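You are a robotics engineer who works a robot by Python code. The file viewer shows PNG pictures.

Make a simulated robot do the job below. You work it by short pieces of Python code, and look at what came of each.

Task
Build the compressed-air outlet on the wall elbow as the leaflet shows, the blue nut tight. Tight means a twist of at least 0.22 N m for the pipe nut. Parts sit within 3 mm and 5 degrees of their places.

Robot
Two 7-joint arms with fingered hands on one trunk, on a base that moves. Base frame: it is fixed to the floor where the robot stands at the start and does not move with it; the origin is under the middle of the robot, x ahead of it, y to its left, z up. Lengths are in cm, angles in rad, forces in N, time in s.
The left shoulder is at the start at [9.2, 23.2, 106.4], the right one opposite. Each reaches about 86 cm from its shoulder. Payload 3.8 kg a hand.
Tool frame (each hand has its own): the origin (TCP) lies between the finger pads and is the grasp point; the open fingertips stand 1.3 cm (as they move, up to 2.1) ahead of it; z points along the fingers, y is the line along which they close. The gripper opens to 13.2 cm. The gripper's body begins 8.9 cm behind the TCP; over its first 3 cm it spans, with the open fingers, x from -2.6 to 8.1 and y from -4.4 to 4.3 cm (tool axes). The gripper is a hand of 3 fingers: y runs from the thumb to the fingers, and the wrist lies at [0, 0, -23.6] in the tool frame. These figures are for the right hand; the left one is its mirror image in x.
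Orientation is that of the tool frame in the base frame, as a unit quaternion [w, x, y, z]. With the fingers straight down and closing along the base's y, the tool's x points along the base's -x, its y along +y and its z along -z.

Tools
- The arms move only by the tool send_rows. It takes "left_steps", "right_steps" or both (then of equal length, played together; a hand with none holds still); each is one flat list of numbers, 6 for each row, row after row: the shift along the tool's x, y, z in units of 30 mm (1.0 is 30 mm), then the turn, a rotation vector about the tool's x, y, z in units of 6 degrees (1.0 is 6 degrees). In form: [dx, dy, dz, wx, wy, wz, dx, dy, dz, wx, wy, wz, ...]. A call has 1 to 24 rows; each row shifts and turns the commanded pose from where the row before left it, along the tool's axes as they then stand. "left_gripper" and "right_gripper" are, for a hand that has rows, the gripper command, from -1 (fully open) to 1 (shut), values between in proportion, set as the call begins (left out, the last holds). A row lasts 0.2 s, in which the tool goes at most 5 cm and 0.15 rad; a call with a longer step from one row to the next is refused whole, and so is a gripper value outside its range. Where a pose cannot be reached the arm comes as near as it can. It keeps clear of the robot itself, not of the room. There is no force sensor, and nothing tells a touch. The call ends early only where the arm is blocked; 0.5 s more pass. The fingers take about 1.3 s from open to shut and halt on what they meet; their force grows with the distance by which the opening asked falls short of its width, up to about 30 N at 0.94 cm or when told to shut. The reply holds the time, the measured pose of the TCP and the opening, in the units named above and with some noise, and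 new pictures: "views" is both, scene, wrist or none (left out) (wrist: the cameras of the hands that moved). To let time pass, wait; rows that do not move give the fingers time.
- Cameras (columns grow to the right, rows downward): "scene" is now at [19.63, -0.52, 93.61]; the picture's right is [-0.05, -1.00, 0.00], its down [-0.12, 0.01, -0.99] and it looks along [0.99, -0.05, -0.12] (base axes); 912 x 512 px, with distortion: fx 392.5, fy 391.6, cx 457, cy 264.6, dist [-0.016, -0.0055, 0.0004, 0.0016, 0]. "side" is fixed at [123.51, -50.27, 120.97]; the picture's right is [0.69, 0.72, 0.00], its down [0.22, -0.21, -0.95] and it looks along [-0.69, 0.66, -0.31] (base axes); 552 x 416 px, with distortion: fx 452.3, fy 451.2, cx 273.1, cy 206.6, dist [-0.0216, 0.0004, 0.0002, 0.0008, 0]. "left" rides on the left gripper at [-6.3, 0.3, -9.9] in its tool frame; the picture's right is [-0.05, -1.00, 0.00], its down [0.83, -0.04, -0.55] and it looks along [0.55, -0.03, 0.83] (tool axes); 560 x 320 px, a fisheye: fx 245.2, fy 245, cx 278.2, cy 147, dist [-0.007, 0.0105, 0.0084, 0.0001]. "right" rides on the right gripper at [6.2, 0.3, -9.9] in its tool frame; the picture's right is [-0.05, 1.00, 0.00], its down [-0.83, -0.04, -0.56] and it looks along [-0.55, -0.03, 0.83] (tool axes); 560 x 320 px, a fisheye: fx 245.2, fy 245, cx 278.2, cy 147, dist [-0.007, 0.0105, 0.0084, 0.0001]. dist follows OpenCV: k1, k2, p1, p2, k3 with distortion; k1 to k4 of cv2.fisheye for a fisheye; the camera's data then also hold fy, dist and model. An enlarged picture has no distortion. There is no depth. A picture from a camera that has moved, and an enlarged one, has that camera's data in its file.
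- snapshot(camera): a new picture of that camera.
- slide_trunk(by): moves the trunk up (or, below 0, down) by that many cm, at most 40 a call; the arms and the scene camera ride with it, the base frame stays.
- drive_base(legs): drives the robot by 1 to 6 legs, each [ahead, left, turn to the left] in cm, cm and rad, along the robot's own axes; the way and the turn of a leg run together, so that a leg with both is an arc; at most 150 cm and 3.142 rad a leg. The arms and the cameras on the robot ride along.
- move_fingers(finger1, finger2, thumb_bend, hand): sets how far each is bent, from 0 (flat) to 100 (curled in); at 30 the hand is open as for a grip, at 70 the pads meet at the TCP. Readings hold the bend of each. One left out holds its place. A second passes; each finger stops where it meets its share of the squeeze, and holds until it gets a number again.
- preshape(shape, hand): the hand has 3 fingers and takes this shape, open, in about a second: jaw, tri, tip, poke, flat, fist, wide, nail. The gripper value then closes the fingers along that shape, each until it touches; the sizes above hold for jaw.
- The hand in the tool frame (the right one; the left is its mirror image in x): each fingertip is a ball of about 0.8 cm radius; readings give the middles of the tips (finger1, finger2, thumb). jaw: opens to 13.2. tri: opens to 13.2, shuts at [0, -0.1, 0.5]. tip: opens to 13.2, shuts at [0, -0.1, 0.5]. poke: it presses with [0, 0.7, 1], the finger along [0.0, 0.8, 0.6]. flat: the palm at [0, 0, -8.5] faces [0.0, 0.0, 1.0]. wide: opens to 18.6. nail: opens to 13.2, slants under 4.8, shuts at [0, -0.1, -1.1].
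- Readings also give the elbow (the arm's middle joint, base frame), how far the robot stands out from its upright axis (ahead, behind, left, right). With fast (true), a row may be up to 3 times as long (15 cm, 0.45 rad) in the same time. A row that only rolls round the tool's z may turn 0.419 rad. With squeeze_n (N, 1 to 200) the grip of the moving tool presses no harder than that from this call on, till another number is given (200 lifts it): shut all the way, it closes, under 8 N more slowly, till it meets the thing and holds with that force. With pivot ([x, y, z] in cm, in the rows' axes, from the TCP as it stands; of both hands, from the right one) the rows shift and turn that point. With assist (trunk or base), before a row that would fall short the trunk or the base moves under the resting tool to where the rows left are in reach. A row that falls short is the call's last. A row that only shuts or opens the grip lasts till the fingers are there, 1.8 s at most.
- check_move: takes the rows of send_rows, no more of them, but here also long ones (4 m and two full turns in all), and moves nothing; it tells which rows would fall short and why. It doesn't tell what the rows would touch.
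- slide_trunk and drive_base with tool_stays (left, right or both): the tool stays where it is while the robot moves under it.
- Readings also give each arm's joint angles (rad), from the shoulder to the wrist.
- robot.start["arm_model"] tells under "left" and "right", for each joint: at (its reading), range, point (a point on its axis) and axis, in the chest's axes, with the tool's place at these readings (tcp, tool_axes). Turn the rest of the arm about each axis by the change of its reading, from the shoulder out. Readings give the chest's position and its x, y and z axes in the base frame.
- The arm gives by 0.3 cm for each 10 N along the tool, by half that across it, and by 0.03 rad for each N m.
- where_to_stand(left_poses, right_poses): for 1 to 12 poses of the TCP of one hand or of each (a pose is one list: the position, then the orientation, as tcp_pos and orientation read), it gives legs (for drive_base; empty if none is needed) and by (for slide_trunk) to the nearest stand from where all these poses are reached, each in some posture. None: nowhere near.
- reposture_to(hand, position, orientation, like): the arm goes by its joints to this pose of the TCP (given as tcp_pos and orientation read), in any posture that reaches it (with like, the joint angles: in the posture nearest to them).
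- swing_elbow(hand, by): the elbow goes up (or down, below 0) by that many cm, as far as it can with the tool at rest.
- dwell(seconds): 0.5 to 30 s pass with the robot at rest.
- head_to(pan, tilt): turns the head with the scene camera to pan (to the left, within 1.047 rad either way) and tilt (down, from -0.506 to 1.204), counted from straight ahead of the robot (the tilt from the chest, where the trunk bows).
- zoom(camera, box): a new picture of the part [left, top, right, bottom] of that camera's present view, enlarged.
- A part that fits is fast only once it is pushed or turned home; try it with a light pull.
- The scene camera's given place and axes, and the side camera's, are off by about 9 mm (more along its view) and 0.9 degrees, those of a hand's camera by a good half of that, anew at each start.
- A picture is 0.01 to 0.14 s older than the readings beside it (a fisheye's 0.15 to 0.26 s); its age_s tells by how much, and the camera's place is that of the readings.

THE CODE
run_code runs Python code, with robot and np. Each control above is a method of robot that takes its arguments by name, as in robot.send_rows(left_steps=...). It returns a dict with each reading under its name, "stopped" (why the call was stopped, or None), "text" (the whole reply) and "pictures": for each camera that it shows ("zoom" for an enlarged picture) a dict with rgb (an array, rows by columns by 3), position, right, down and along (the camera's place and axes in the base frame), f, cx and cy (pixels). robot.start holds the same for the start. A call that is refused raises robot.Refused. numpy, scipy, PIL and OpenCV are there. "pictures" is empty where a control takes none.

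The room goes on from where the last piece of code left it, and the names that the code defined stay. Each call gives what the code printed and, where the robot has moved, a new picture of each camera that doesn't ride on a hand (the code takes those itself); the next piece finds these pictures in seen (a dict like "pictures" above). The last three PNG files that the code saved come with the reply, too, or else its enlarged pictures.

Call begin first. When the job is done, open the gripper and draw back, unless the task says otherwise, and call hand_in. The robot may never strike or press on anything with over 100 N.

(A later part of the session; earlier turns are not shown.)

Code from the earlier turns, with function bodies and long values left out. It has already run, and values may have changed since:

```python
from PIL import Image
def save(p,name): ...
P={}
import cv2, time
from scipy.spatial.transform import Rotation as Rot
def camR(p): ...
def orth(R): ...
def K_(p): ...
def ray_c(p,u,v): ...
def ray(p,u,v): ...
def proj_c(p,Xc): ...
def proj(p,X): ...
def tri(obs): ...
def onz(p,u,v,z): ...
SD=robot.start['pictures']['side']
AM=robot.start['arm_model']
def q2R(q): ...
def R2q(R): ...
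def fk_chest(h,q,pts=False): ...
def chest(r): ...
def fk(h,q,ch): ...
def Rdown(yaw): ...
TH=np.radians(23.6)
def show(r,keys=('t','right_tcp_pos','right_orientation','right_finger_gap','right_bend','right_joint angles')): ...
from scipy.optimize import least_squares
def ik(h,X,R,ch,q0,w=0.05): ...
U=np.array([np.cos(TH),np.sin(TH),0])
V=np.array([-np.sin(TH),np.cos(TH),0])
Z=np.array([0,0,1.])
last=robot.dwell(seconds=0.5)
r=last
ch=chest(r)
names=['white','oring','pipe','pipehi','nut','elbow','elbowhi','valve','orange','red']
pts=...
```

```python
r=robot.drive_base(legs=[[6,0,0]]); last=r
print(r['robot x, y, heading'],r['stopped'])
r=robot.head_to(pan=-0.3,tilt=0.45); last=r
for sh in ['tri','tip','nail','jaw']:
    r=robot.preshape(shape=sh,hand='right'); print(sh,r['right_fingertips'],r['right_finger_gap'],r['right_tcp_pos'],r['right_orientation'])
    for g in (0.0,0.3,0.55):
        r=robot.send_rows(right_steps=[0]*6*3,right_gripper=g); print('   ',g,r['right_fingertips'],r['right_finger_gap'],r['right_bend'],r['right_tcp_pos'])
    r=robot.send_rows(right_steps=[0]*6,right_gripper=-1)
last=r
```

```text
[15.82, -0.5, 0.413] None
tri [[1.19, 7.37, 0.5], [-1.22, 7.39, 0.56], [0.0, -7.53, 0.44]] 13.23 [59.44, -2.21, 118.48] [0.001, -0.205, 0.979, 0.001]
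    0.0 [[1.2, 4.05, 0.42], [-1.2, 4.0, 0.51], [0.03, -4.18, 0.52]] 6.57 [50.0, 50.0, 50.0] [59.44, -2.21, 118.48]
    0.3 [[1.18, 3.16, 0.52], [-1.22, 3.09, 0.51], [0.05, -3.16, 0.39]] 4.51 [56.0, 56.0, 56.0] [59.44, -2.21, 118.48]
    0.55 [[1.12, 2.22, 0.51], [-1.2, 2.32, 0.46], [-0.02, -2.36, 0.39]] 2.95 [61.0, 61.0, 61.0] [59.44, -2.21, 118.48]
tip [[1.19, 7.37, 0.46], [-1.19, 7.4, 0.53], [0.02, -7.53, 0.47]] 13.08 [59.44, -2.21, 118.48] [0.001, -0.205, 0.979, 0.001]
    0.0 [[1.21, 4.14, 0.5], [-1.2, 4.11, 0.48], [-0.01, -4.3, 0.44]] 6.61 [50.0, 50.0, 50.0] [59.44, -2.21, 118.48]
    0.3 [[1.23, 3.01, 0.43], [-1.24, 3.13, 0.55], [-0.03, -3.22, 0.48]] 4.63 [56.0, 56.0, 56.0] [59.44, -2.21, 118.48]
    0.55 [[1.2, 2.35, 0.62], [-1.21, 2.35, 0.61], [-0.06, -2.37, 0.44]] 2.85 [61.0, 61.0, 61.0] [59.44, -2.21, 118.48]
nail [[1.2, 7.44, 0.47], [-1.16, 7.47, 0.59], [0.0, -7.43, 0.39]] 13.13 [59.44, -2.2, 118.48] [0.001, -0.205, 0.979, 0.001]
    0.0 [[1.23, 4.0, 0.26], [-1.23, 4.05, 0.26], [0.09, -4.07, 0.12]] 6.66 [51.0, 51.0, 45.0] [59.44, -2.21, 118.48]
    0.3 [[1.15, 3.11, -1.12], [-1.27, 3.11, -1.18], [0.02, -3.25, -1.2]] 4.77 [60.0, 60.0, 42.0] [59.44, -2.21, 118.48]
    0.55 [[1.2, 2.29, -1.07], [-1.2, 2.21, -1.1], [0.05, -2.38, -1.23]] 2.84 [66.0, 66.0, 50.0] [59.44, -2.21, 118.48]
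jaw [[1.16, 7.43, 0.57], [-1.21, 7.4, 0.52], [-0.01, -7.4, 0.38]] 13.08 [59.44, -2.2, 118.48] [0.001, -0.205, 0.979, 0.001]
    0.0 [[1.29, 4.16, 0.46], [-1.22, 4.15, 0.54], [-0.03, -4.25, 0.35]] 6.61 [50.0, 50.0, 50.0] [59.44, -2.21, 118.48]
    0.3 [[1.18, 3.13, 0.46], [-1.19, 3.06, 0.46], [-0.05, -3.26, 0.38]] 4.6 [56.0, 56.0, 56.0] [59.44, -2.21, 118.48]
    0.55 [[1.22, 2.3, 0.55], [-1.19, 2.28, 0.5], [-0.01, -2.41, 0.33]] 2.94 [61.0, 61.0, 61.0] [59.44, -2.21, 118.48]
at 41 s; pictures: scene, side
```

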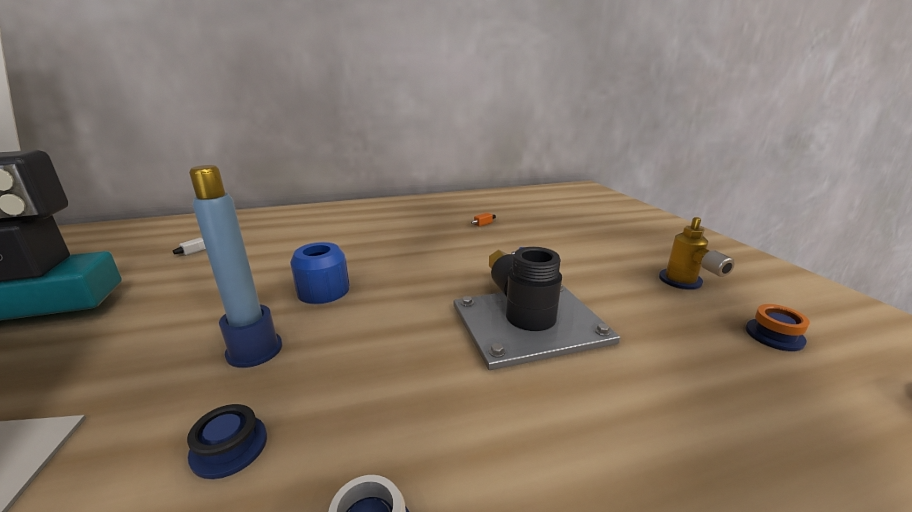

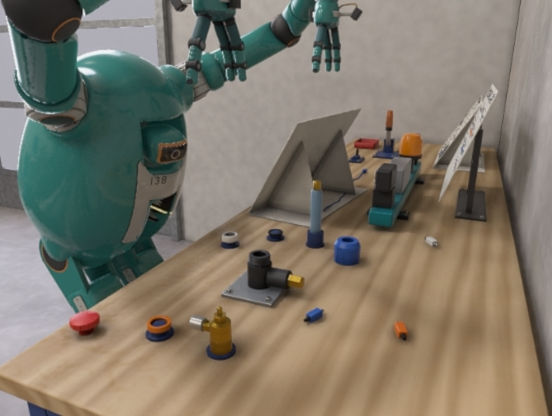

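```python
def pose(h='right',r=None):
    r=r or last
    return np.array(r[h+'_tcp_pos'],float),q2R(r[h+'_orientation'])
CMD={h:pose(h) for h in ('left','right')}
def rows_to(X0,R0,X1,R1,step=2.5,rstep=0.12,n=None):
    d=np.array(X1)-X0; w=Rot.from_matrix(R0.T@R1).as_rotvec()
    if n is None: n=max(1,int(np.ceil(max(np.linalg.norm(d)/step,np.linalg.norm(w)/rstep)-1e-9)))
    rows=[]; R=R0.copy()
    for i in range(n):
        rows.append(list(np.r_[R.T@d/n/3.0,np.degrees(w/n)/6.0])); R=R@Rot.from_rotvec(w/n).as_matrix()
    return rows
def send(h,rows,**kw):
    global last
    for i in range(0,len(rows),24):
        k=dict(kw) if i==0 else {}
        if 'g' in k: k[h+'_gripper']=k.pop('g')
        k[h+'_steps']=[float(x) for row in rows[i:i+24] for x in row]
        last=robot.send_rows(**k)
        if last['stopped']: print('STOPPED',last['stopped']); break
    return last
def goto(X,R=None,h='right',step=2.5,rstep=0.12,n=None,quiet=False,**kw):
    X0,R0=CMD[h]
    if R is None: R=R0
    X=np.array(X,float)
    r=send(h,rows_to(X0,R0,X,R,step,rstep,n),**kw)
    CMD[h]=(X,R)
    if r['stopped']: CMD[h]=pose(h); print(r['text'][-400:])
    if not quiet: rep(h)
    return r
def rep(h='right'):
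    X,R=pose(h); Xc,Rc=CMD[h]
    print('t',last['t'],'pos',X,'err',X-Xc,'rot err deg',np.degrees(Rot.from_matrix(R@Rc.T).as_rotvec()).round(2),'gap',last[h+'_finger_gap'],'q',np.round(last[h+'_joint angles'],2))
def grip(g,h='right',n=1,**kw):
    r=send(h,[[0]*6]*n,g=g,**kw); print('gap',r[h+'_finger_gap'],'tips',r[h+'_fingertips'],'bend',r[h+'_bend']); return r
def gapcmd(w): return float(np.clip(1-w/6.6,-1,1))
def snap(cam):
    return robot.snapshot(camera=cam)['pictures'][cam]
def zoomat(cam,X,half,base=None,minw=None):
    p=base or snap(cam); uv=proj(p,X)[0]; H,W=p['rgb'].shape[:2]
    hh=max(p['f']*half/np.linalg.norm(np.array(X)-p['position']),H/12.)
    hw=hh*W/H
    l=np.clip(uv[0]-hw,0,W-2*hw); t=np.clip(uv[1]-hh,0,H-2*hh)
    z=robot.zoom(camera=cam,box=[float(l),float(t),float(l+2*hw),float(t+2*hh)])['pictures']['zoom']
    z['cam']=cam; z['base']={k:v for k,v in p.items() if k!='rgb'}; z['tool']={h:pose(h) for h in ('left','right')}
    return z
goto([66.3,1.3,108],Rdown(TH))
goto([66.3,1.3,98],Rdown(TH))
p=snap('right'); save(p,'z0.png')
z=zoomat('right',[66.3,1.3,83],8,p); save(z,'z1.png'); print({k:v for k,v in z.items() if k!='rgb'},z['rgb'].shape)
```

```text
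t 42.6 pos [ 66.32   1.33 107.96] err [ 0.02  0.03 -0.04] rot err deg [ 0.14 -0.09  0.05] gap 13.2 q [ 2.06  1.2  -1.24  1.75  1.92 -1.75 -0.51]
t 43.8 pos [66.16  1.31 98.05] err [-0.14  0.01  0.05] rot err deg [ 0.11  0.02 -0.06] gap 13.2 q [ 1.87  1.2  -1.28  1.88  1.78 -1.58 -0.47]
{'position': array([ 60.36,  -0.8 , 107.9 ]), 'right': array([-0.352,  0.936,  0.002]), 'down': array([0.778, 0.292, 0.555]), 'along': array([ 0.519,  0.197, -0.832]), 'f': 397.3, 'cx': 284.1, 'cy': 429.4, 'age_s': 0.192, 'cam': 'right', 'base': {'position': array([ 60.36,  -0.8 , 107.9 ]), 'right': array([-0.352,  0.936,  0.002]), 'down': array([0.778, 0.292, 0.555]), 'along': array([ 0.519,  0.197, -0.832]), 'f': 245.2, 'cx': 278.2, 'cy': 147.0, 'fy': 245.0, 'dist': array([-0.007,  0.011,  0.008,  0.   ]), 'model': 'fisheye', 'age_s': 0.192}, 'tool': {'left': (array([ 48.62,  38.9 , 119.5 ]), array([[-0.914, -0.405,  0.004],
       [-0.405,  0.914,  0.001],
       [-0.004, -0.001, -1.   ]])), 'right': (array([66.16,  1.31, 98.05]), array([[-0.917, -0.399, -0.   ],
       [-0.399,  0.917,  0.002],
       [-0.   ,  0.002, -1.   ]]))}} (560, 560, 3)
at 44 s; pictures: scene, side, z0.png, z1.png
```

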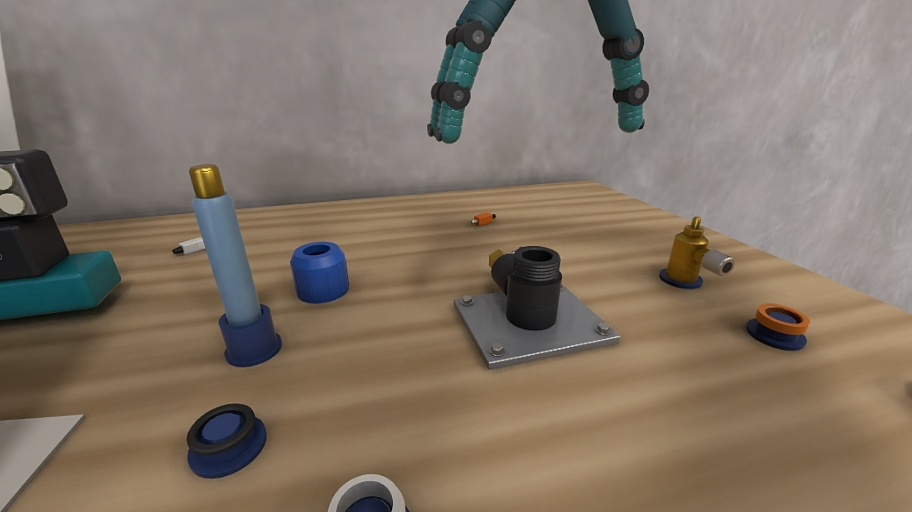

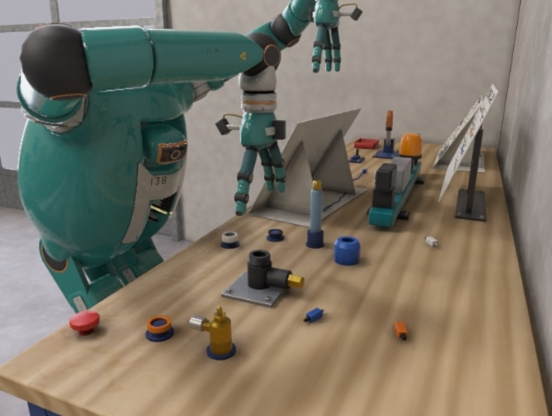

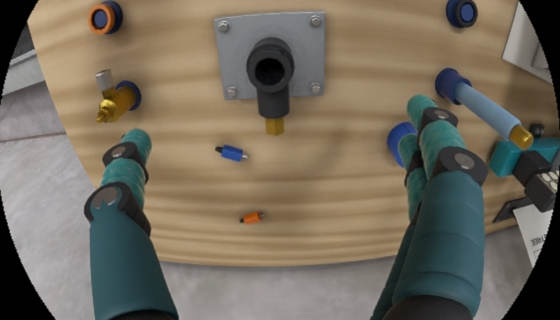

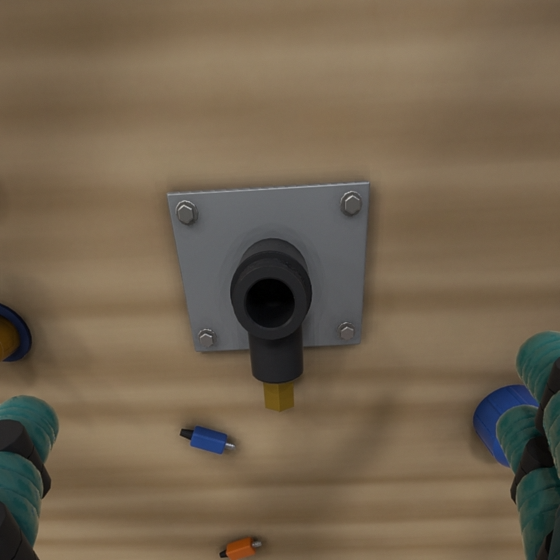

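```python
def zoomat(cam,X,half,base=None):
    p=base or snap(cam); uv=proj(p,X)[0]; H,W=p['rgb'].shape[:2]
    hh=p['f']*half/np.linalg.norm(np.array(X)-p['position'])
    hw=hh*(1 if cam in('left','right') else W/H)
    l=np.clip(uv[0]-hw,0,W-2*hw); t=np.clip(uv[1]-hh,0,H-2*hh)
    z=robot.zoom(camera=cam,box=[float(l),float(t),float(l+2*hw),float(t+2*hh)])['pictures']['zoom']
    z['cam']=cam; z['base']={k:v for k,v in p.items() if k!='rgb'}; z['tool']={h:pose(h) for h in ('left','right')}; z['cmd']=dict(CMD)
    return z
def sheet(ps,name,cols=3,scale=1.0):
    ims=[p['rgb'] if isinstance(p,dict) else p for p in ps]
    if scale!=1: ims=[cv2.resize(i,None,fx=scale,fy=scale,interpolation=cv2.INTER_AREA if scale<1 else cv2.INTER_CUBIC) for i in ims]
    h=max(i.shape[0] for i in ims); w=max(i.shape[1] for i in ims); rows=(len(ims)+cols-1)//cols
    out=np.zeros((rows*h,min(cols,len(ims))*w,3),np.uint8)
    for k,i in enumerate(ims): out[k//cols*h:k//cols*h+i.shape[0],k%cols*w:k%cols*w+i.shape[1]]=i
    Image.fromarray(out).save(name)
CAL=[]
E0=np.array([66.3,1.3,0])
for yaw,z,off in [(0,93,0),(-60,98,2),(-120,93,4),(60,91,3),(120,98,3),(0,104,8)]:
    R=Rdown(TH+np.radians(yaw))
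    goto(E0+[0,0,z]+R[:,0]*off,R,rstep=0.14); robot.dwell(seconds=0.5)
    CAL.append(zoomat('right',[66.3,1.3,81],7.5))
sheet(CAL,'z0.png')
```

```text
t 44.7 pos [66.25  1.45 93.18] err [-0.05  0.15  0.18] rot err deg [ 0.14 -0.09  0.05] gap 13.2 q [ 1.79  1.18 -1.33  1.9   1.69 -1.49 -0.46]
t 47.2 pos [64.75  2.66 97.83] err [ 0.06   0.173 -0.17 ] rot err deg [ 0.07 -0.14 -0.07] gap 13.2 q [ 1.93  1.18 -1.33  1.91  1.79 -1.55  0.64]
t 49.7 pos [66.73  5.4  93.06] err [-0.016  0.125  0.06 ] rot err deg [ 0.    0.   -0.17] gap 13.2 q [ 1.92  1.07 -1.45  1.79  1.74 -1.44  1.65]
t 55.1 pos [65.82 -1.56 90.82] err [-0.146  0.121 -0.18 ] rot err deg [0.   0.   0.49] gap 13.2 q [ 1.72  1.26 -1.33  1.96  1.66 -1.45 -1.53]
t 57.7 pos [68.72 -0.34 98.02] err [0.005 0.14  0.02 ] rot err deg [0.25 0.04 0.29] gap 13.2 q [ 1.86  1.24 -1.27  1.82  1.77 -1.59 -2.66]
t 61.5 pos [ 58.73  -1.62 104.1 ] err [-0.239  0.283  0.1  ] rot err deg [0.07 0.25 0.19] gap 13.2 q [ 2.03  1.34 -1.29  2.12  1.96 -1.6  -0.32]
at 62 s; pictures: scene, side, z0.png
```

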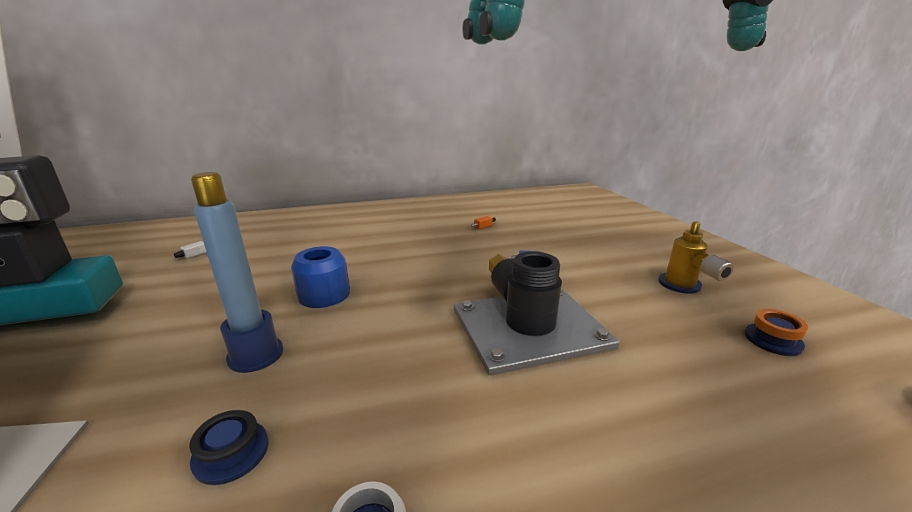

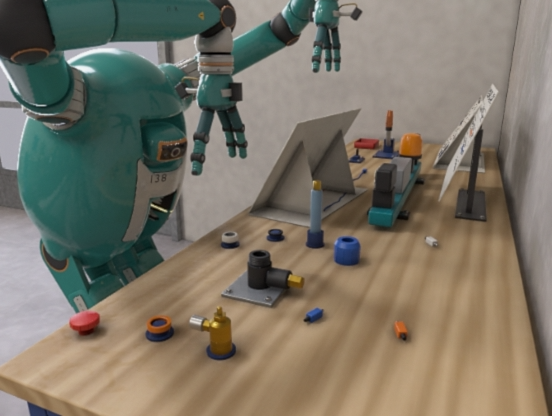

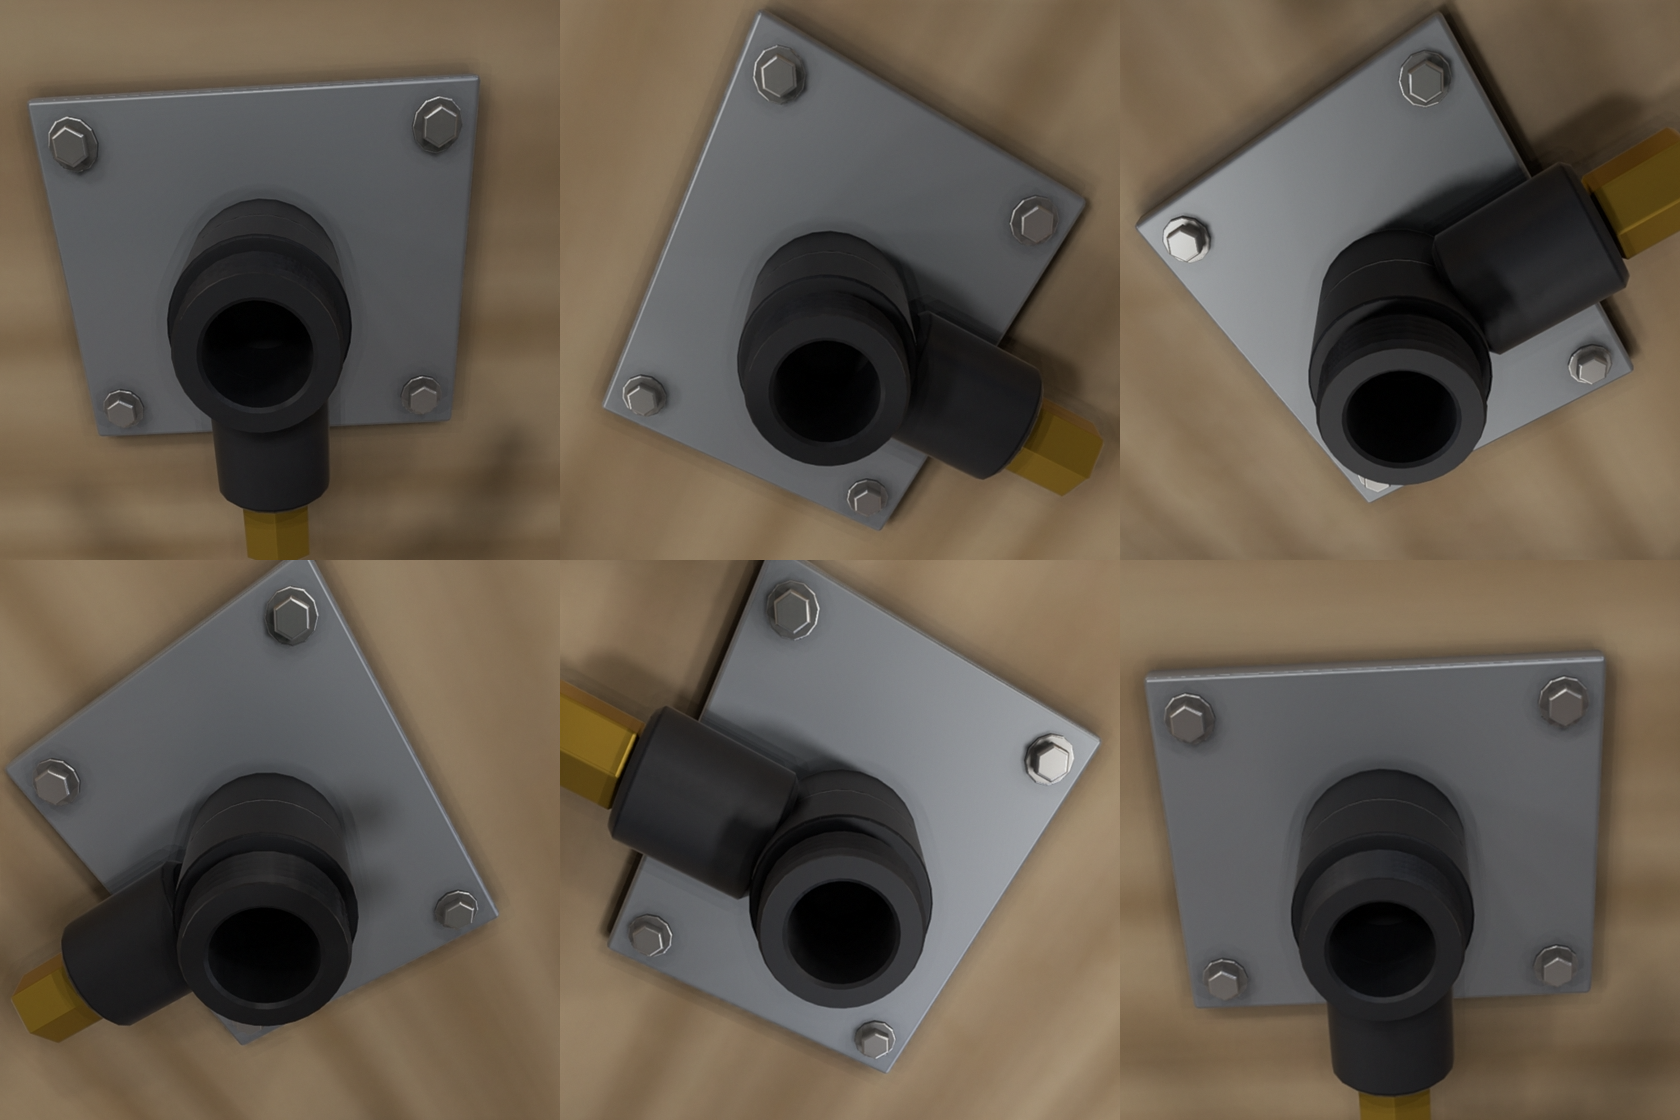

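```python
obs=[dict(NR=(69,149),NL=(439,128),FR=(120,412),FL=(421,398),B=(259,352)),
dict(NL=(218,76),FL=(473,222),NR=(82,397),FR=(306,499),B=(266,391)),
dict(FL=(307,80),FR=(470,367),NL=(66,243),B=(281,415)),
dict(FR=(54,225),NR=(293,60),NL=(458,353),B=(265,395)),
dict(FR=(231,52),NR=(490,203),NL=(315,482),FL=(88,378),B=(282,372)),
dict(NR=(67,160),NL=(445,145),FR=(102,422),FL=(437,408),B=(259,389))]
# nominal camera in tool
for z in CAL:
    X,R=z['tool']['right']; print(R.T@(z['position']-X),(R.T@orth(camR(z))).ravel(), z['f'])
def feat(e):
    c=np.array([e[0],e[1],0]); u=np.array([np.cos(e[3]),np.sin(e[3]),0]); v=np.array([-u[1],u[0],0]); s=e[4]; s2=e[6]
    return dict(NR=c-s*u-s2*v+e[2]*Z,NL=c-s*u+s2*v+e[2]*Z,FR=c+s*u-s2*v+e[2]*Z,FL=c+s*u+s2*v+e[2]*Z,B=c+e[5]*Z+u*e[7])
def corr(p,he,dv=np.zeros(6)):
    R=orth(camR(p)); X=np.array(p['position'])+R@he[:3]+dv[:3]
    R=Rot.from_rotvec(dv[3:]).as_matrix()@R@Rot.from_rotvec(he[3:6]).as_matrix()
    q=dict(p); q['position']=X; q['right'],q['down'],q['along']=R.T; return q
def res(x):
    e=x[:8]; he=x[8:14]; F=feat(e); out=[he[:3]/0.4,he[3:]/0.008]
    for i,(z,o) in enumerate(zip(CAL,obs)):
        dv=x[14+6*i:20+6*i]; p=corr(z,he,dv); out+= [dv[:3]/0.08,dv[3:]/0.002]
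        for k,uv in o.items(): out.append((proj(p,F[k])[0]-uv)/1.2)
    return np.concatenate(out)
x0=np.r_[66.3,1.3,80,TH,4.3,86,4.3,0,np.zeros(6+36)]
s=least_squares(res,x0); print(s.cost,len(s.fun)); print('elbow',s.x[:8],np.degrees(s.x[3])); print('he',s.x[8:11],np.degrees(s.x[11:14])); print(s.x[14:].reshape(-1,6)*[1,1,1,57,57,57])
print('sd',np.sqrt(np.diag(np.linalg.inv(s.jac.T@s.jac)))[:14])
HE=s.x[8:14].copy(); EL=s.x[:8].copy()
```

```text
[ 6.255  0.287 -9.924] [-0.052 -0.831 -0.554  0.999 -0.044 -0.028 -0.001 -0.554  0.832] 719.4
[  6.45    0.223 -10.138] [-0.049 -0.83  -0.555  0.999 -0.041 -0.028  0.001 -0.556  0.831] 915.9
[ 6.226  0.128 -9.88 ] [-0.049 -0.832 -0.553  0.999 -0.04  -0.027  0.    -0.554  0.833] 810.7
[ 6.148  0.248 -9.9  ] [-0.056 -0.83  -0.555  0.998 -0.047 -0.03  -0.002 -0.556  0.831] 705.9
[ 6.151  0.299 -9.85 ] [-0.055 -0.832 -0.553  0.998 -0.046 -0.03  -0.001 -0.553  0.833] 929.2
[ 6.257  0.191 -9.768] [-0.05  -0.831 -0.555  0.999 -0.041 -0.028  0.    -0.555  0.832] 1252.9
16.9485220145997 98
elbow [66.433  0.979 81.13   0.407  3.964 86.838  4.986 -0.023] 23.31382176012112
he [ 0.117 -0.049 -0.024] [-0.294  0.107  0.092]
[[ 0.007  0.015 -0.027  0.051  0.093 -0.021]
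 [ 0.039 -0.026  0.025 -0.025 -0.083 -0.027]
 [-0.004  0.029 -0.005  0.01  -0.001  0.007]
 [-0.023 -0.03   0.023 -0.008 -0.019  0.038]
 [-0.004  0.024  0.02   0.017  0.    -0.001]
 [-0.015 -0.011 -0.036 -0.063 -0.036  0.003]]
sd [0.042 0.042 0.461 0.007 0.036 0.436 0.044 0.016 0.086 0.247 0.34  0.004 0.004 0.006]
at 62 s; pictures: none, as the robot has not moved
```

```python
def dwell(s=0.5):
    global last
    last=robot.dwell(seconds=s); return last
for i in range(3): dwell(); rep()
Cpt=np.array([66.4,1.0,82.5])
for ax,ang,yaw in [(V,-30,0),(U,35,0),(U,-25,0),(V,20,0)]:
    R=Rot.from_rotvec(ax*np.radians(ang)).as_matrix()@Rdown(TH+np.radians(yaw))
    X=Cpt-R[:,2]*15+R[:,0]*3
    q,e=ik('right',X,R,chest(last),last['right_joint angles']); print(X,q.round(2),e)
    if e>0.05: continue
    goto(X,R,rstep=0.12); dwell(); rep()
    CAL.append(zoomat('right',[66.4,1.0,81.5],7.5))
goto([64,0,102],Rdown(TH)); dwell(); rep()
sheet(CAL[6:],'z0.png',cols=2)
```

```text
t 62.5 pos [ 58.77  -1.61 104.09] err [-0.199  0.293  0.09 ] rot err deg [0.18 0.27 0.41] gap 13.2 q [ 2.03  1.34 -1.29  2.12  1.96 -1.6  -0.32]
t 63.0 pos [ 58.76  -1.61 104.1 ] err [-0.209  0.293  0.1  ] rot err deg [0.18 0.27 0.41] gap 13.2 q [ 2.03  1.34 -1.29  2.12  1.96 -1.6  -0.32]
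t 63.5 pos [ 58.77  -1.61 104.1 ] err [-0.199  0.293  0.1  ] rot err deg [0.18 0.27 0.41] gap 13.2 q [ 2.03  1.34 -1.29  2.12  1.96 -1.6  -0.32]
[57.146 -3.043 93.99 ] [ 1.12  0.99 -0.53  2.51  1.11 -2.01 -0.15] 3.2077834078534266
[67.095 -8.085 94.787] [ 1.56  1.69 -1.36  1.87  2.32 -1.07 -1.26] 0.00032178415299380597
t 65.8 pos [67.17 -7.95 94.62] err [ 0.075  0.135 -0.167] rot err deg [-0.   -0.09  0.1 ] gap 13.2 q [ 1.53  1.69 -1.31  1.87  2.31 -1.08 -1.24]
t 66.3 pos [67.18 -7.96 94.62] err [ 0.085  0.125 -0.167] rot err deg [-0.   -0.09  0.1 ] gap 13.2 q [ 1.53  1.69 -1.31  1.87  2.31 -1.08 -1.24]
[61.113  5.608 96.095] [ 2.17  0.78 -1.67  1.8   1.8  -1.7  -0.17] 0.00026904596584511155
t 68.6 pos [60.93  5.64 95.94] err [-0.183  0.032 -0.155] rot err deg [-0.24 -0.08  0.28] gap 13.2 q [ 2.12  0.79 -1.58  1.81  1.76 -1.77 -0.15]
t 69.1 pos [60.93  5.62 95.92] err [-0.183  0.012 -0.175] rot err deg [ 0.09 -0.03  0.19] gap 13.2 q [ 2.12  0.79 -1.58  1.81  1.76 -1.77 -0.15]
[68.518  1.925 97.621] [ 1.94  1.   -1.42  1.39  2.02 -1.79 -0.74] 0.00016114283019453264
t 70.5 pos [68.32  2.15 97.45] err [-0.198  0.225 -0.171] rot err deg [0.06 0.15 0.19] gap 13.2 q [ 1.94  1.   -1.44  1.39  2.03 -1.76 -0.75]
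t 71.0 pos [68.37  2.13 97.48] err [-0.148  0.205 -0.141] rot err deg [0.09 0.02 0.17] gap 13.2 q [ 1.94  1.   -1.44  1.39  2.03 -1.76 -0.75]
t 72.6 pos [ 63.93  -0.05 102.12] err [-0.07 -0.05  0.12] rot err deg [0.22 0.05 0.41] gap 13.2 q [ 2.02  1.27 -1.36  1.95  1.89 -1.58 -0.45]
t 73.1 pos [ 63.93  -0.06 102.13] err [-0.07 -0.06  0.13] rot err deg [0.22 0.05 0.3 ] gap 13.2 q [ 2.02  1.27 -1.36  1.95  1.89 -1.58 -0.45]
at 73 s; pictures: scene, side, z0.png
```

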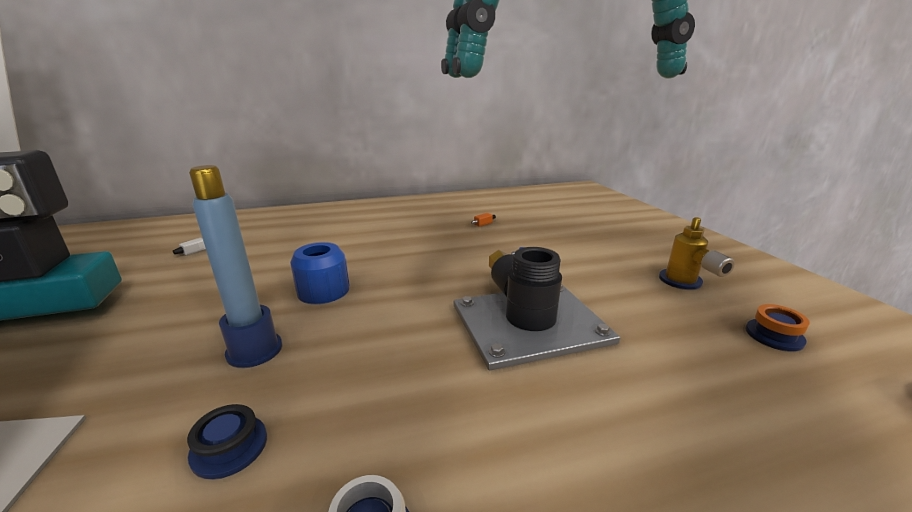

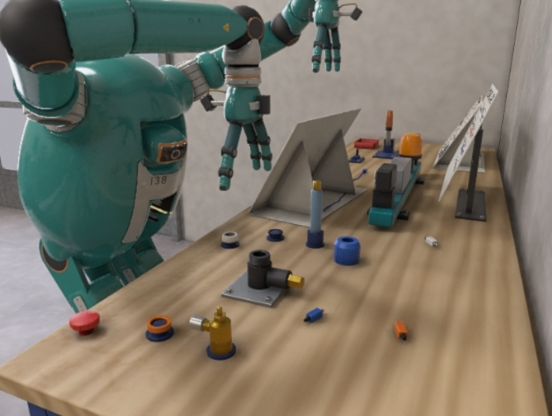

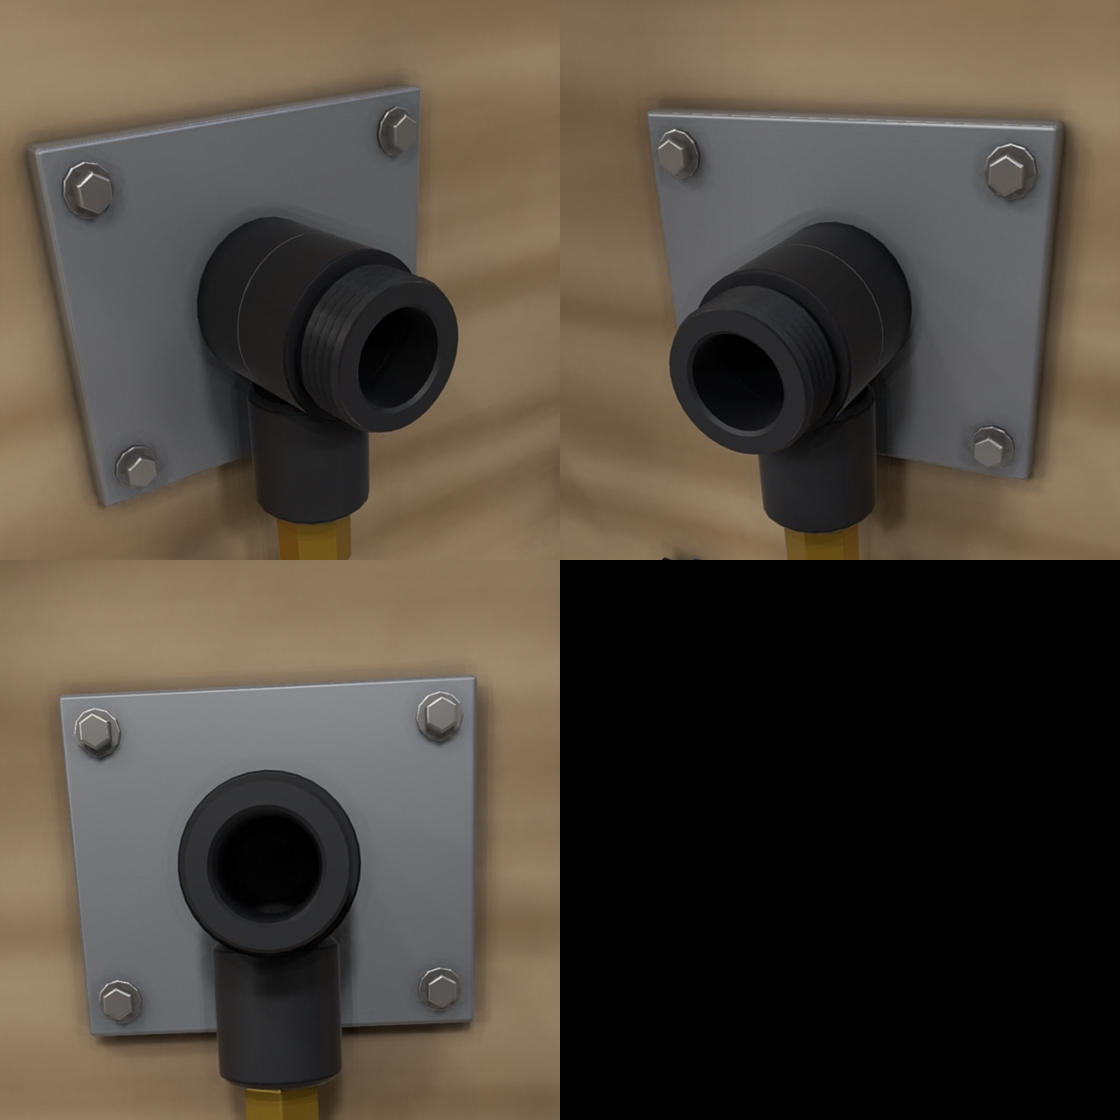

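```python
obs+= [dict(NR=(94,191),NL=(404,133),FR=(142,470),B=(404,356)),dict(NR=(112,156),NL=(448,174),FL=(429,449),B=(175,381)),dict(NR=(94,172),NL=(442,155),FR=(118,444),FL=(441,429),B=(267,305))]
def res(x):
    e=x[:8]; he=x[8:14]; F=feat(e); out=[he[:3]/0.4,he[3:]/0.008]
    for i,(z,o) in enumerate(zip(CAL,obs)):
        dv=x[14+6*i:20+6*i]; p=corr(z,he,dv); out+= [dv[:3]/0.04,dv[3:]/0.0015]
        for k,uv in o.items(): out.append((proj(p,F[k])[0]-uv)/1.0)
    return np.concatenate(out)
x0=np.r_[EL,HE,np.zeros(6*len(CAL))]
s=least_squares(res,x0); print(s.cost,len(s.fun)); print('elbow',s.x[:8],np.degrees(s.x[3])); print('he',s.x[8:11],np.degrees(s.x[11:14])); print(s.x[14:].reshape(-1,6)*[1,1,1,57,57,57])
print('sd',np.sqrt(np.diag(np.linalg.inv(s.jac.T@s.jac)))[:14])
HE=s.x[8:14].copy(); EL=s.x[:8].copy()
# zooms of the elbow from the fixed cameras
zs=zoomat('scene',[66.4,1,82.5],6); zd=zoomat('side',[66.4,1,82.5],6); print(zs['rgb'].shape,zd['rgb'].shape)
save(zs,'z0.png'); save(zd,'z1.png')
```

```text
47.516632692549194 142
elbow [66.436  0.986 81.269  0.401  3.967 87.116  4.999 -0.031] 22.96971340166085
he [ 0.161  0.212 -0.134] [ 0.12  -0.062  0.407]
[[ 0.003  0.004 -0.018  0.044  0.072 -0.016]
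 [ 0.036 -0.025  0.031 -0.064 -0.126 -0.016]
 [ 0.002  0.03   0.02   0.046 -0.013  0.003]
 [-0.018 -0.03   0.028 -0.044 -0.005  0.033]
 [-0.009  0.026  0.029  0.067  0.014  0.003]
 [ 0.01   0.011  0.011 -0.016 -0.087  0.017]
 [ 0.046  0.009 -0.043 -0.028 -0.034 -0.047]
 [-0.027 -0.015 -0.049 -0.013  0.093 -0.025]
 [-0.044 -0.011 -0.011 -0.019  0.079 -0.031]]
sd [0.023 0.023 0.072 0.004 0.022 0.075 0.028 0.012 0.052 0.067 0.15  0.002 0.003 0.004]
(514, 912, 3) (417, 552, 3)
at 73 s; pictures: z0.png, z1.png
```

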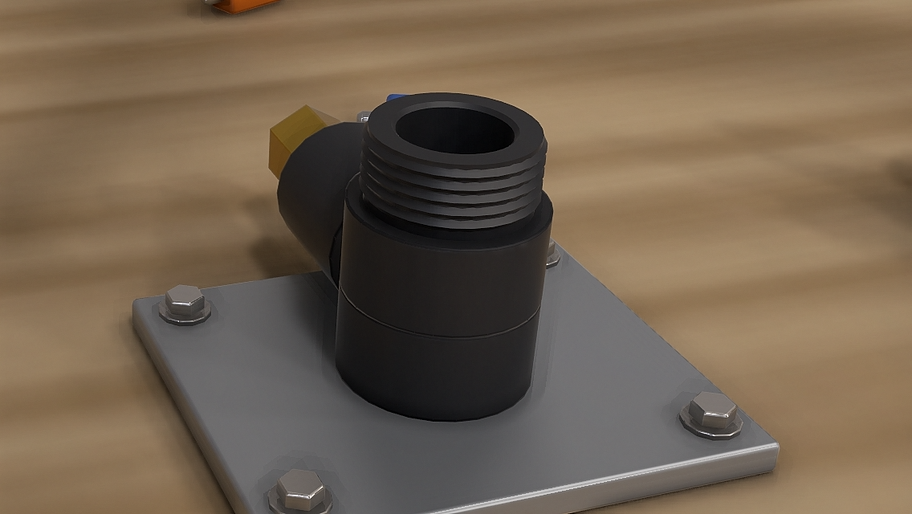

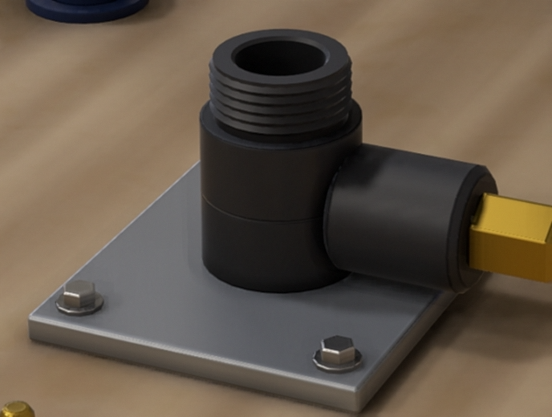

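```python
def uvz(X): return np.array([X@U,X@V,X[2]])
X,e=tri([(SD,361,109),(P['s_left'],412,103),(P['l1'],353,57)]); print('leaflet top',X,uvz(X),e)
X,e=tri([(SD,250,213),(P['s_left'],317,446),(P['l1'],298,98)]); print('leaflet bottom',X,uvz(X),e)
X=onz(P['s_left'],432,358,79.3); print('leaflet back',X,uvz(X))
def hz(X,half):
    z=zoomat('right',X,half); return corr(z,HE)
PARTS=dict(valve=[76.8,-16.3,84],orange=[66.4,-20.6,82.3],red=[57.9,-28.7,82.5],white=[46.2,9.9,82.5],oring=[50.5,20.6,82],pipe=[59.7,24.5,88],nut=[70,22.7,83])
SV={k:[] for k in PARTS}
for k,half in [('valve',5.5),('orange',3.5),('red',3.8)]:
    Xp=np.array(PARTS[k])
    for yaw in (0,-100):
        R=Rdown(TH+np.radians(yaw))
        goto(np.r_[Xp[:2],94 if k=='valve' else 91]+R[:,0]*3,R,rstep=0.14,quiet=True); dwell()
        SV[k].append(hz(Xp,half))
rep()
goto([60,-20,100],Rdown(TH))
sheet([SV[k][i] for i in (0,1) for k in ('valve','orange','red')],'z0.png')
```

```text
leaflet top [ 53.764  36.894 110.202] [ 64.037  12.284 110.202] [6.617 2.033 7.431]
leaflet bottom [32.855 27.02  80.335] [40.925 11.607 80.335] [0.985 0.825 0.569]
leaflet back [50.858 31.78  79.3  ] [59.327  8.761 79.3  ]
t 93.6 pos [ 57.09 -25.73  91.03] err [-0.105  0.054  0.03 ] rot err deg [-0.16 -0.02  0.21] gap 13.2 q [ 1.64  2.15 -1.52  2.45  1.7  -1.22  0.82]
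t 97.1 pos [ 59.94 -19.98  99.86] err [-0.06  0.02 -0.14] rot err deg [0.   0.   0.41] gap 13.2 q [ 1.76  1.96 -1.23  2.32  1.92 -1.52 -0.8 ]
at 97 s; pictures: scene, side, z0.png
```

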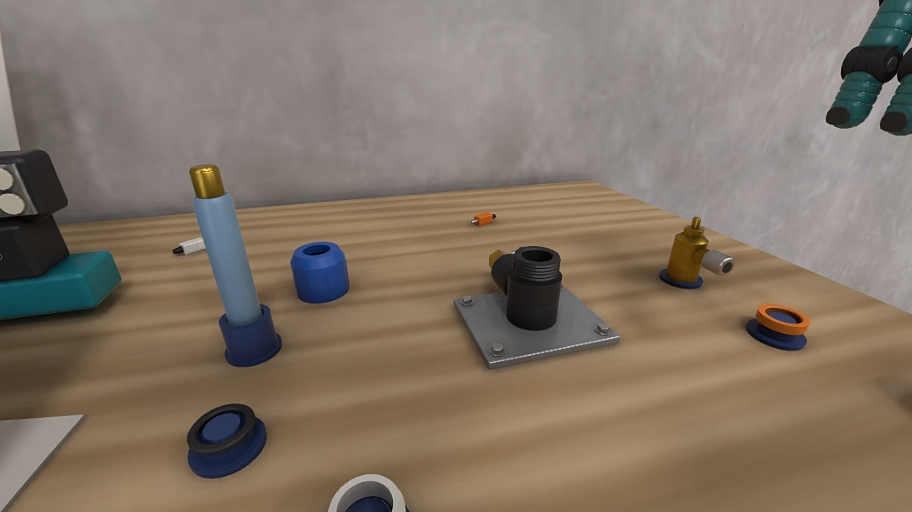

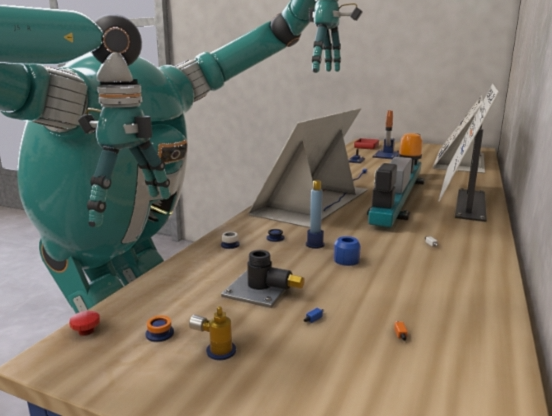

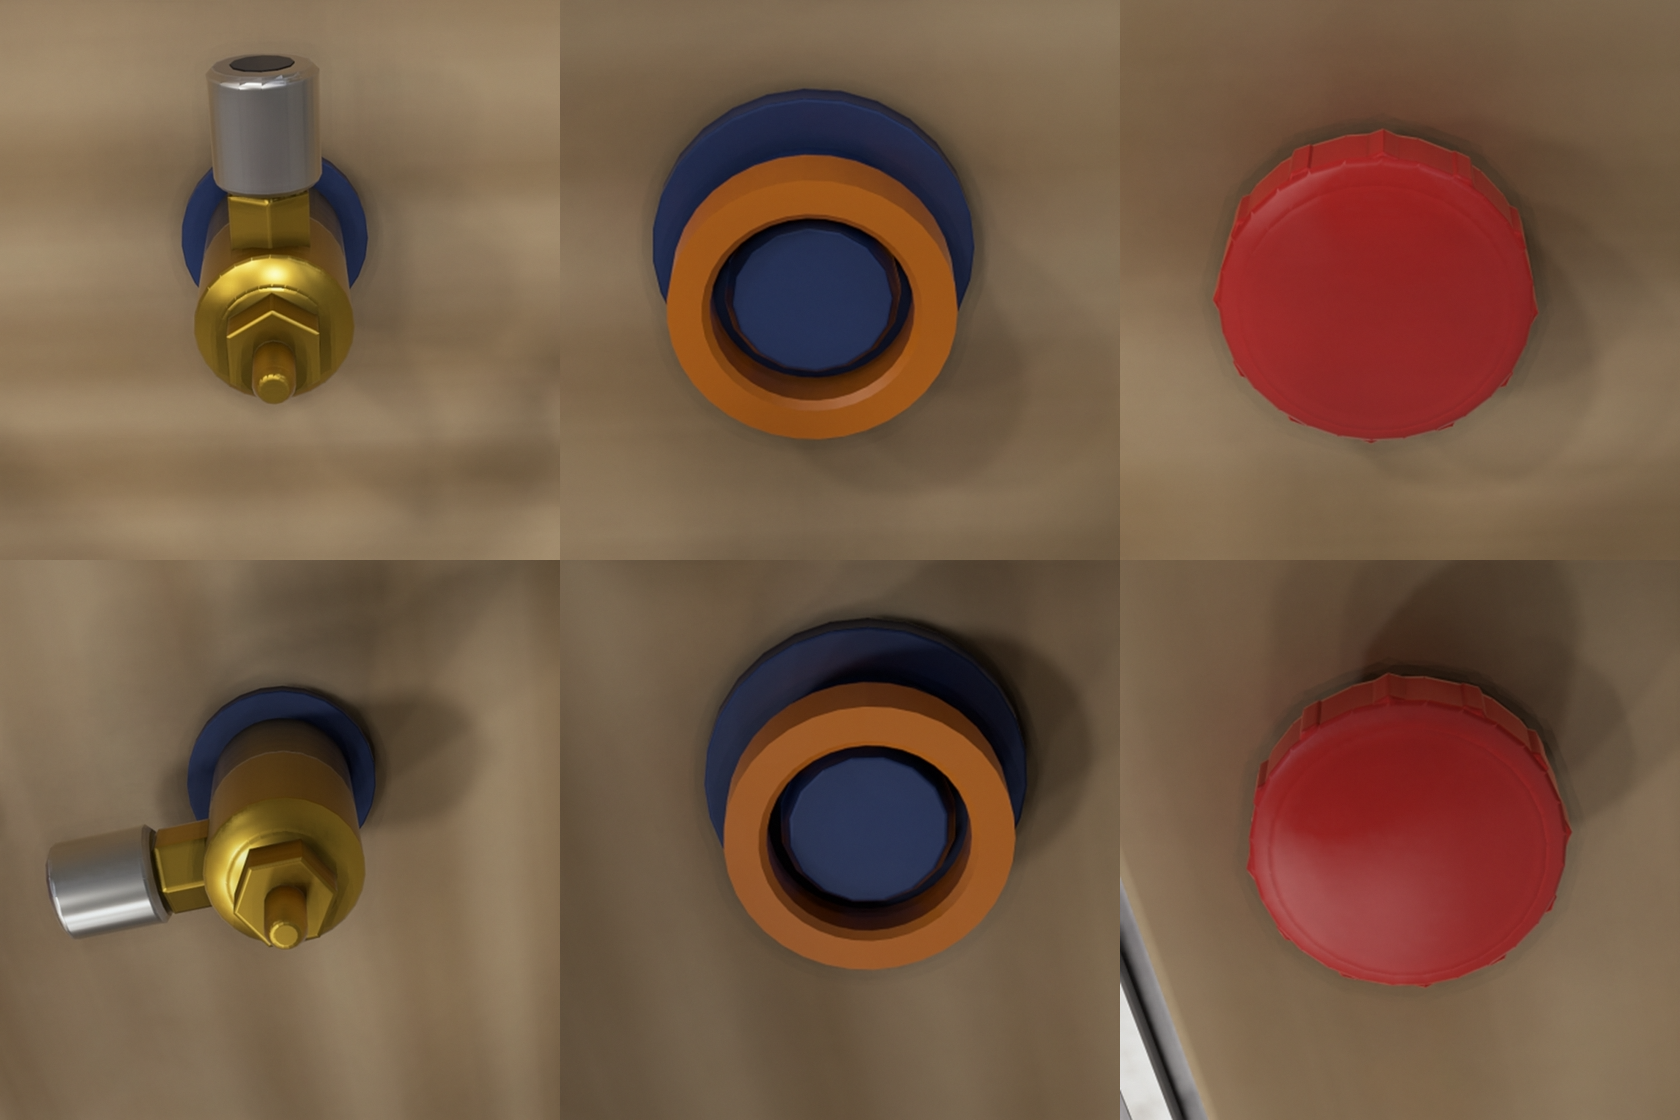

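```python
X,e=tri([(SD,300,122),(P['s_left'],412,103),(P['l1'],353,57)]); print('leaflet top',X,uvz(X),e)
goto([58,0,101],Rdown(TH),quiet=True)
for k,half in [('white',3.5),('oring',3.5),('pipe',7),('nut',4.5)]:
    Xp=np.array(PARTS[k])
    for yaw in (0,70):
        R=Rdown(TH+np.radians(yaw))
        zz={'white':96,'oring':100,'pipe':102,'nut':100}[k]
        X=np.r_[Xp[:2],zz]+R[:,0]*(2 if yaw==0 else 4)+(U*4 if k in('white',) else 0)
        q,e=ik('right',X,R,chest(last),last['right_joint angles'])
        print(k,uvz(X),q.round(2),round(e,2))
        goto(X,R,rstep=0.14,quiet=True); dwell()
        SV[k].append(hz(Xp,half))
rep()
sheet([SV[k][i] for i in (0,1) for k in ('white','oring','pipe','nut')],'z0.png',cols=4,scale=0.85)
```

```text
leaflet top [ 47.8    31.33  106.478] [ 56.345   9.573 106.478] [0.614 0.839 0.641]
white [48.299 -9.424 96.   ] [ 1.95  0.8  -1.28  2.14  1.74 -1.53  0.19] 0.0
white [ 48.931 -13.183  96.   ] [ 1.9   0.92 -1.22  2.2   1.75 -1.57 -1.08] 0.0
oring [ 52.524  -1.341 100.   ] [ 2.11  0.59 -1.3   1.76  1.83 -1.56  0.07] 0.0
oring [ 53.155  -5.099 100.   ] [ 2.01  0.68 -1.2   1.85  1.78 -1.64 -1.16] 0.0
pipe [ 62.515  -1.45  102.   ] [ 2.11  0.53 -1.3   1.36  1.8  -1.65 -0.27] 0.0
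pipe [ 63.147  -5.209 102.   ] [ 2.05  0.62 -1.24  1.44  1.76 -1.69 -1.5 ] 0.0
nut [ 71.233  -7.223 100.   ] [ 2.04  0.54 -1.32  1.07  1.73 -1.66 -0.59] 0.0
nut [ 71.865 -10.982 100.   ] [ 2.    0.63 -1.28  1.13  1.7  -1.68 -1.84] 0.0
t 120.6 pos [70.05 18.91 99.78] err [-0.201  0.202 -0.22 ] rot err deg [ 0.17 -0.16  0.29] gap 13.2 q [ 1.99  0.62 -1.26  1.15  1.68 -1.69 -1.83]
at 121 s; pictures: scene, side, z0.png
```

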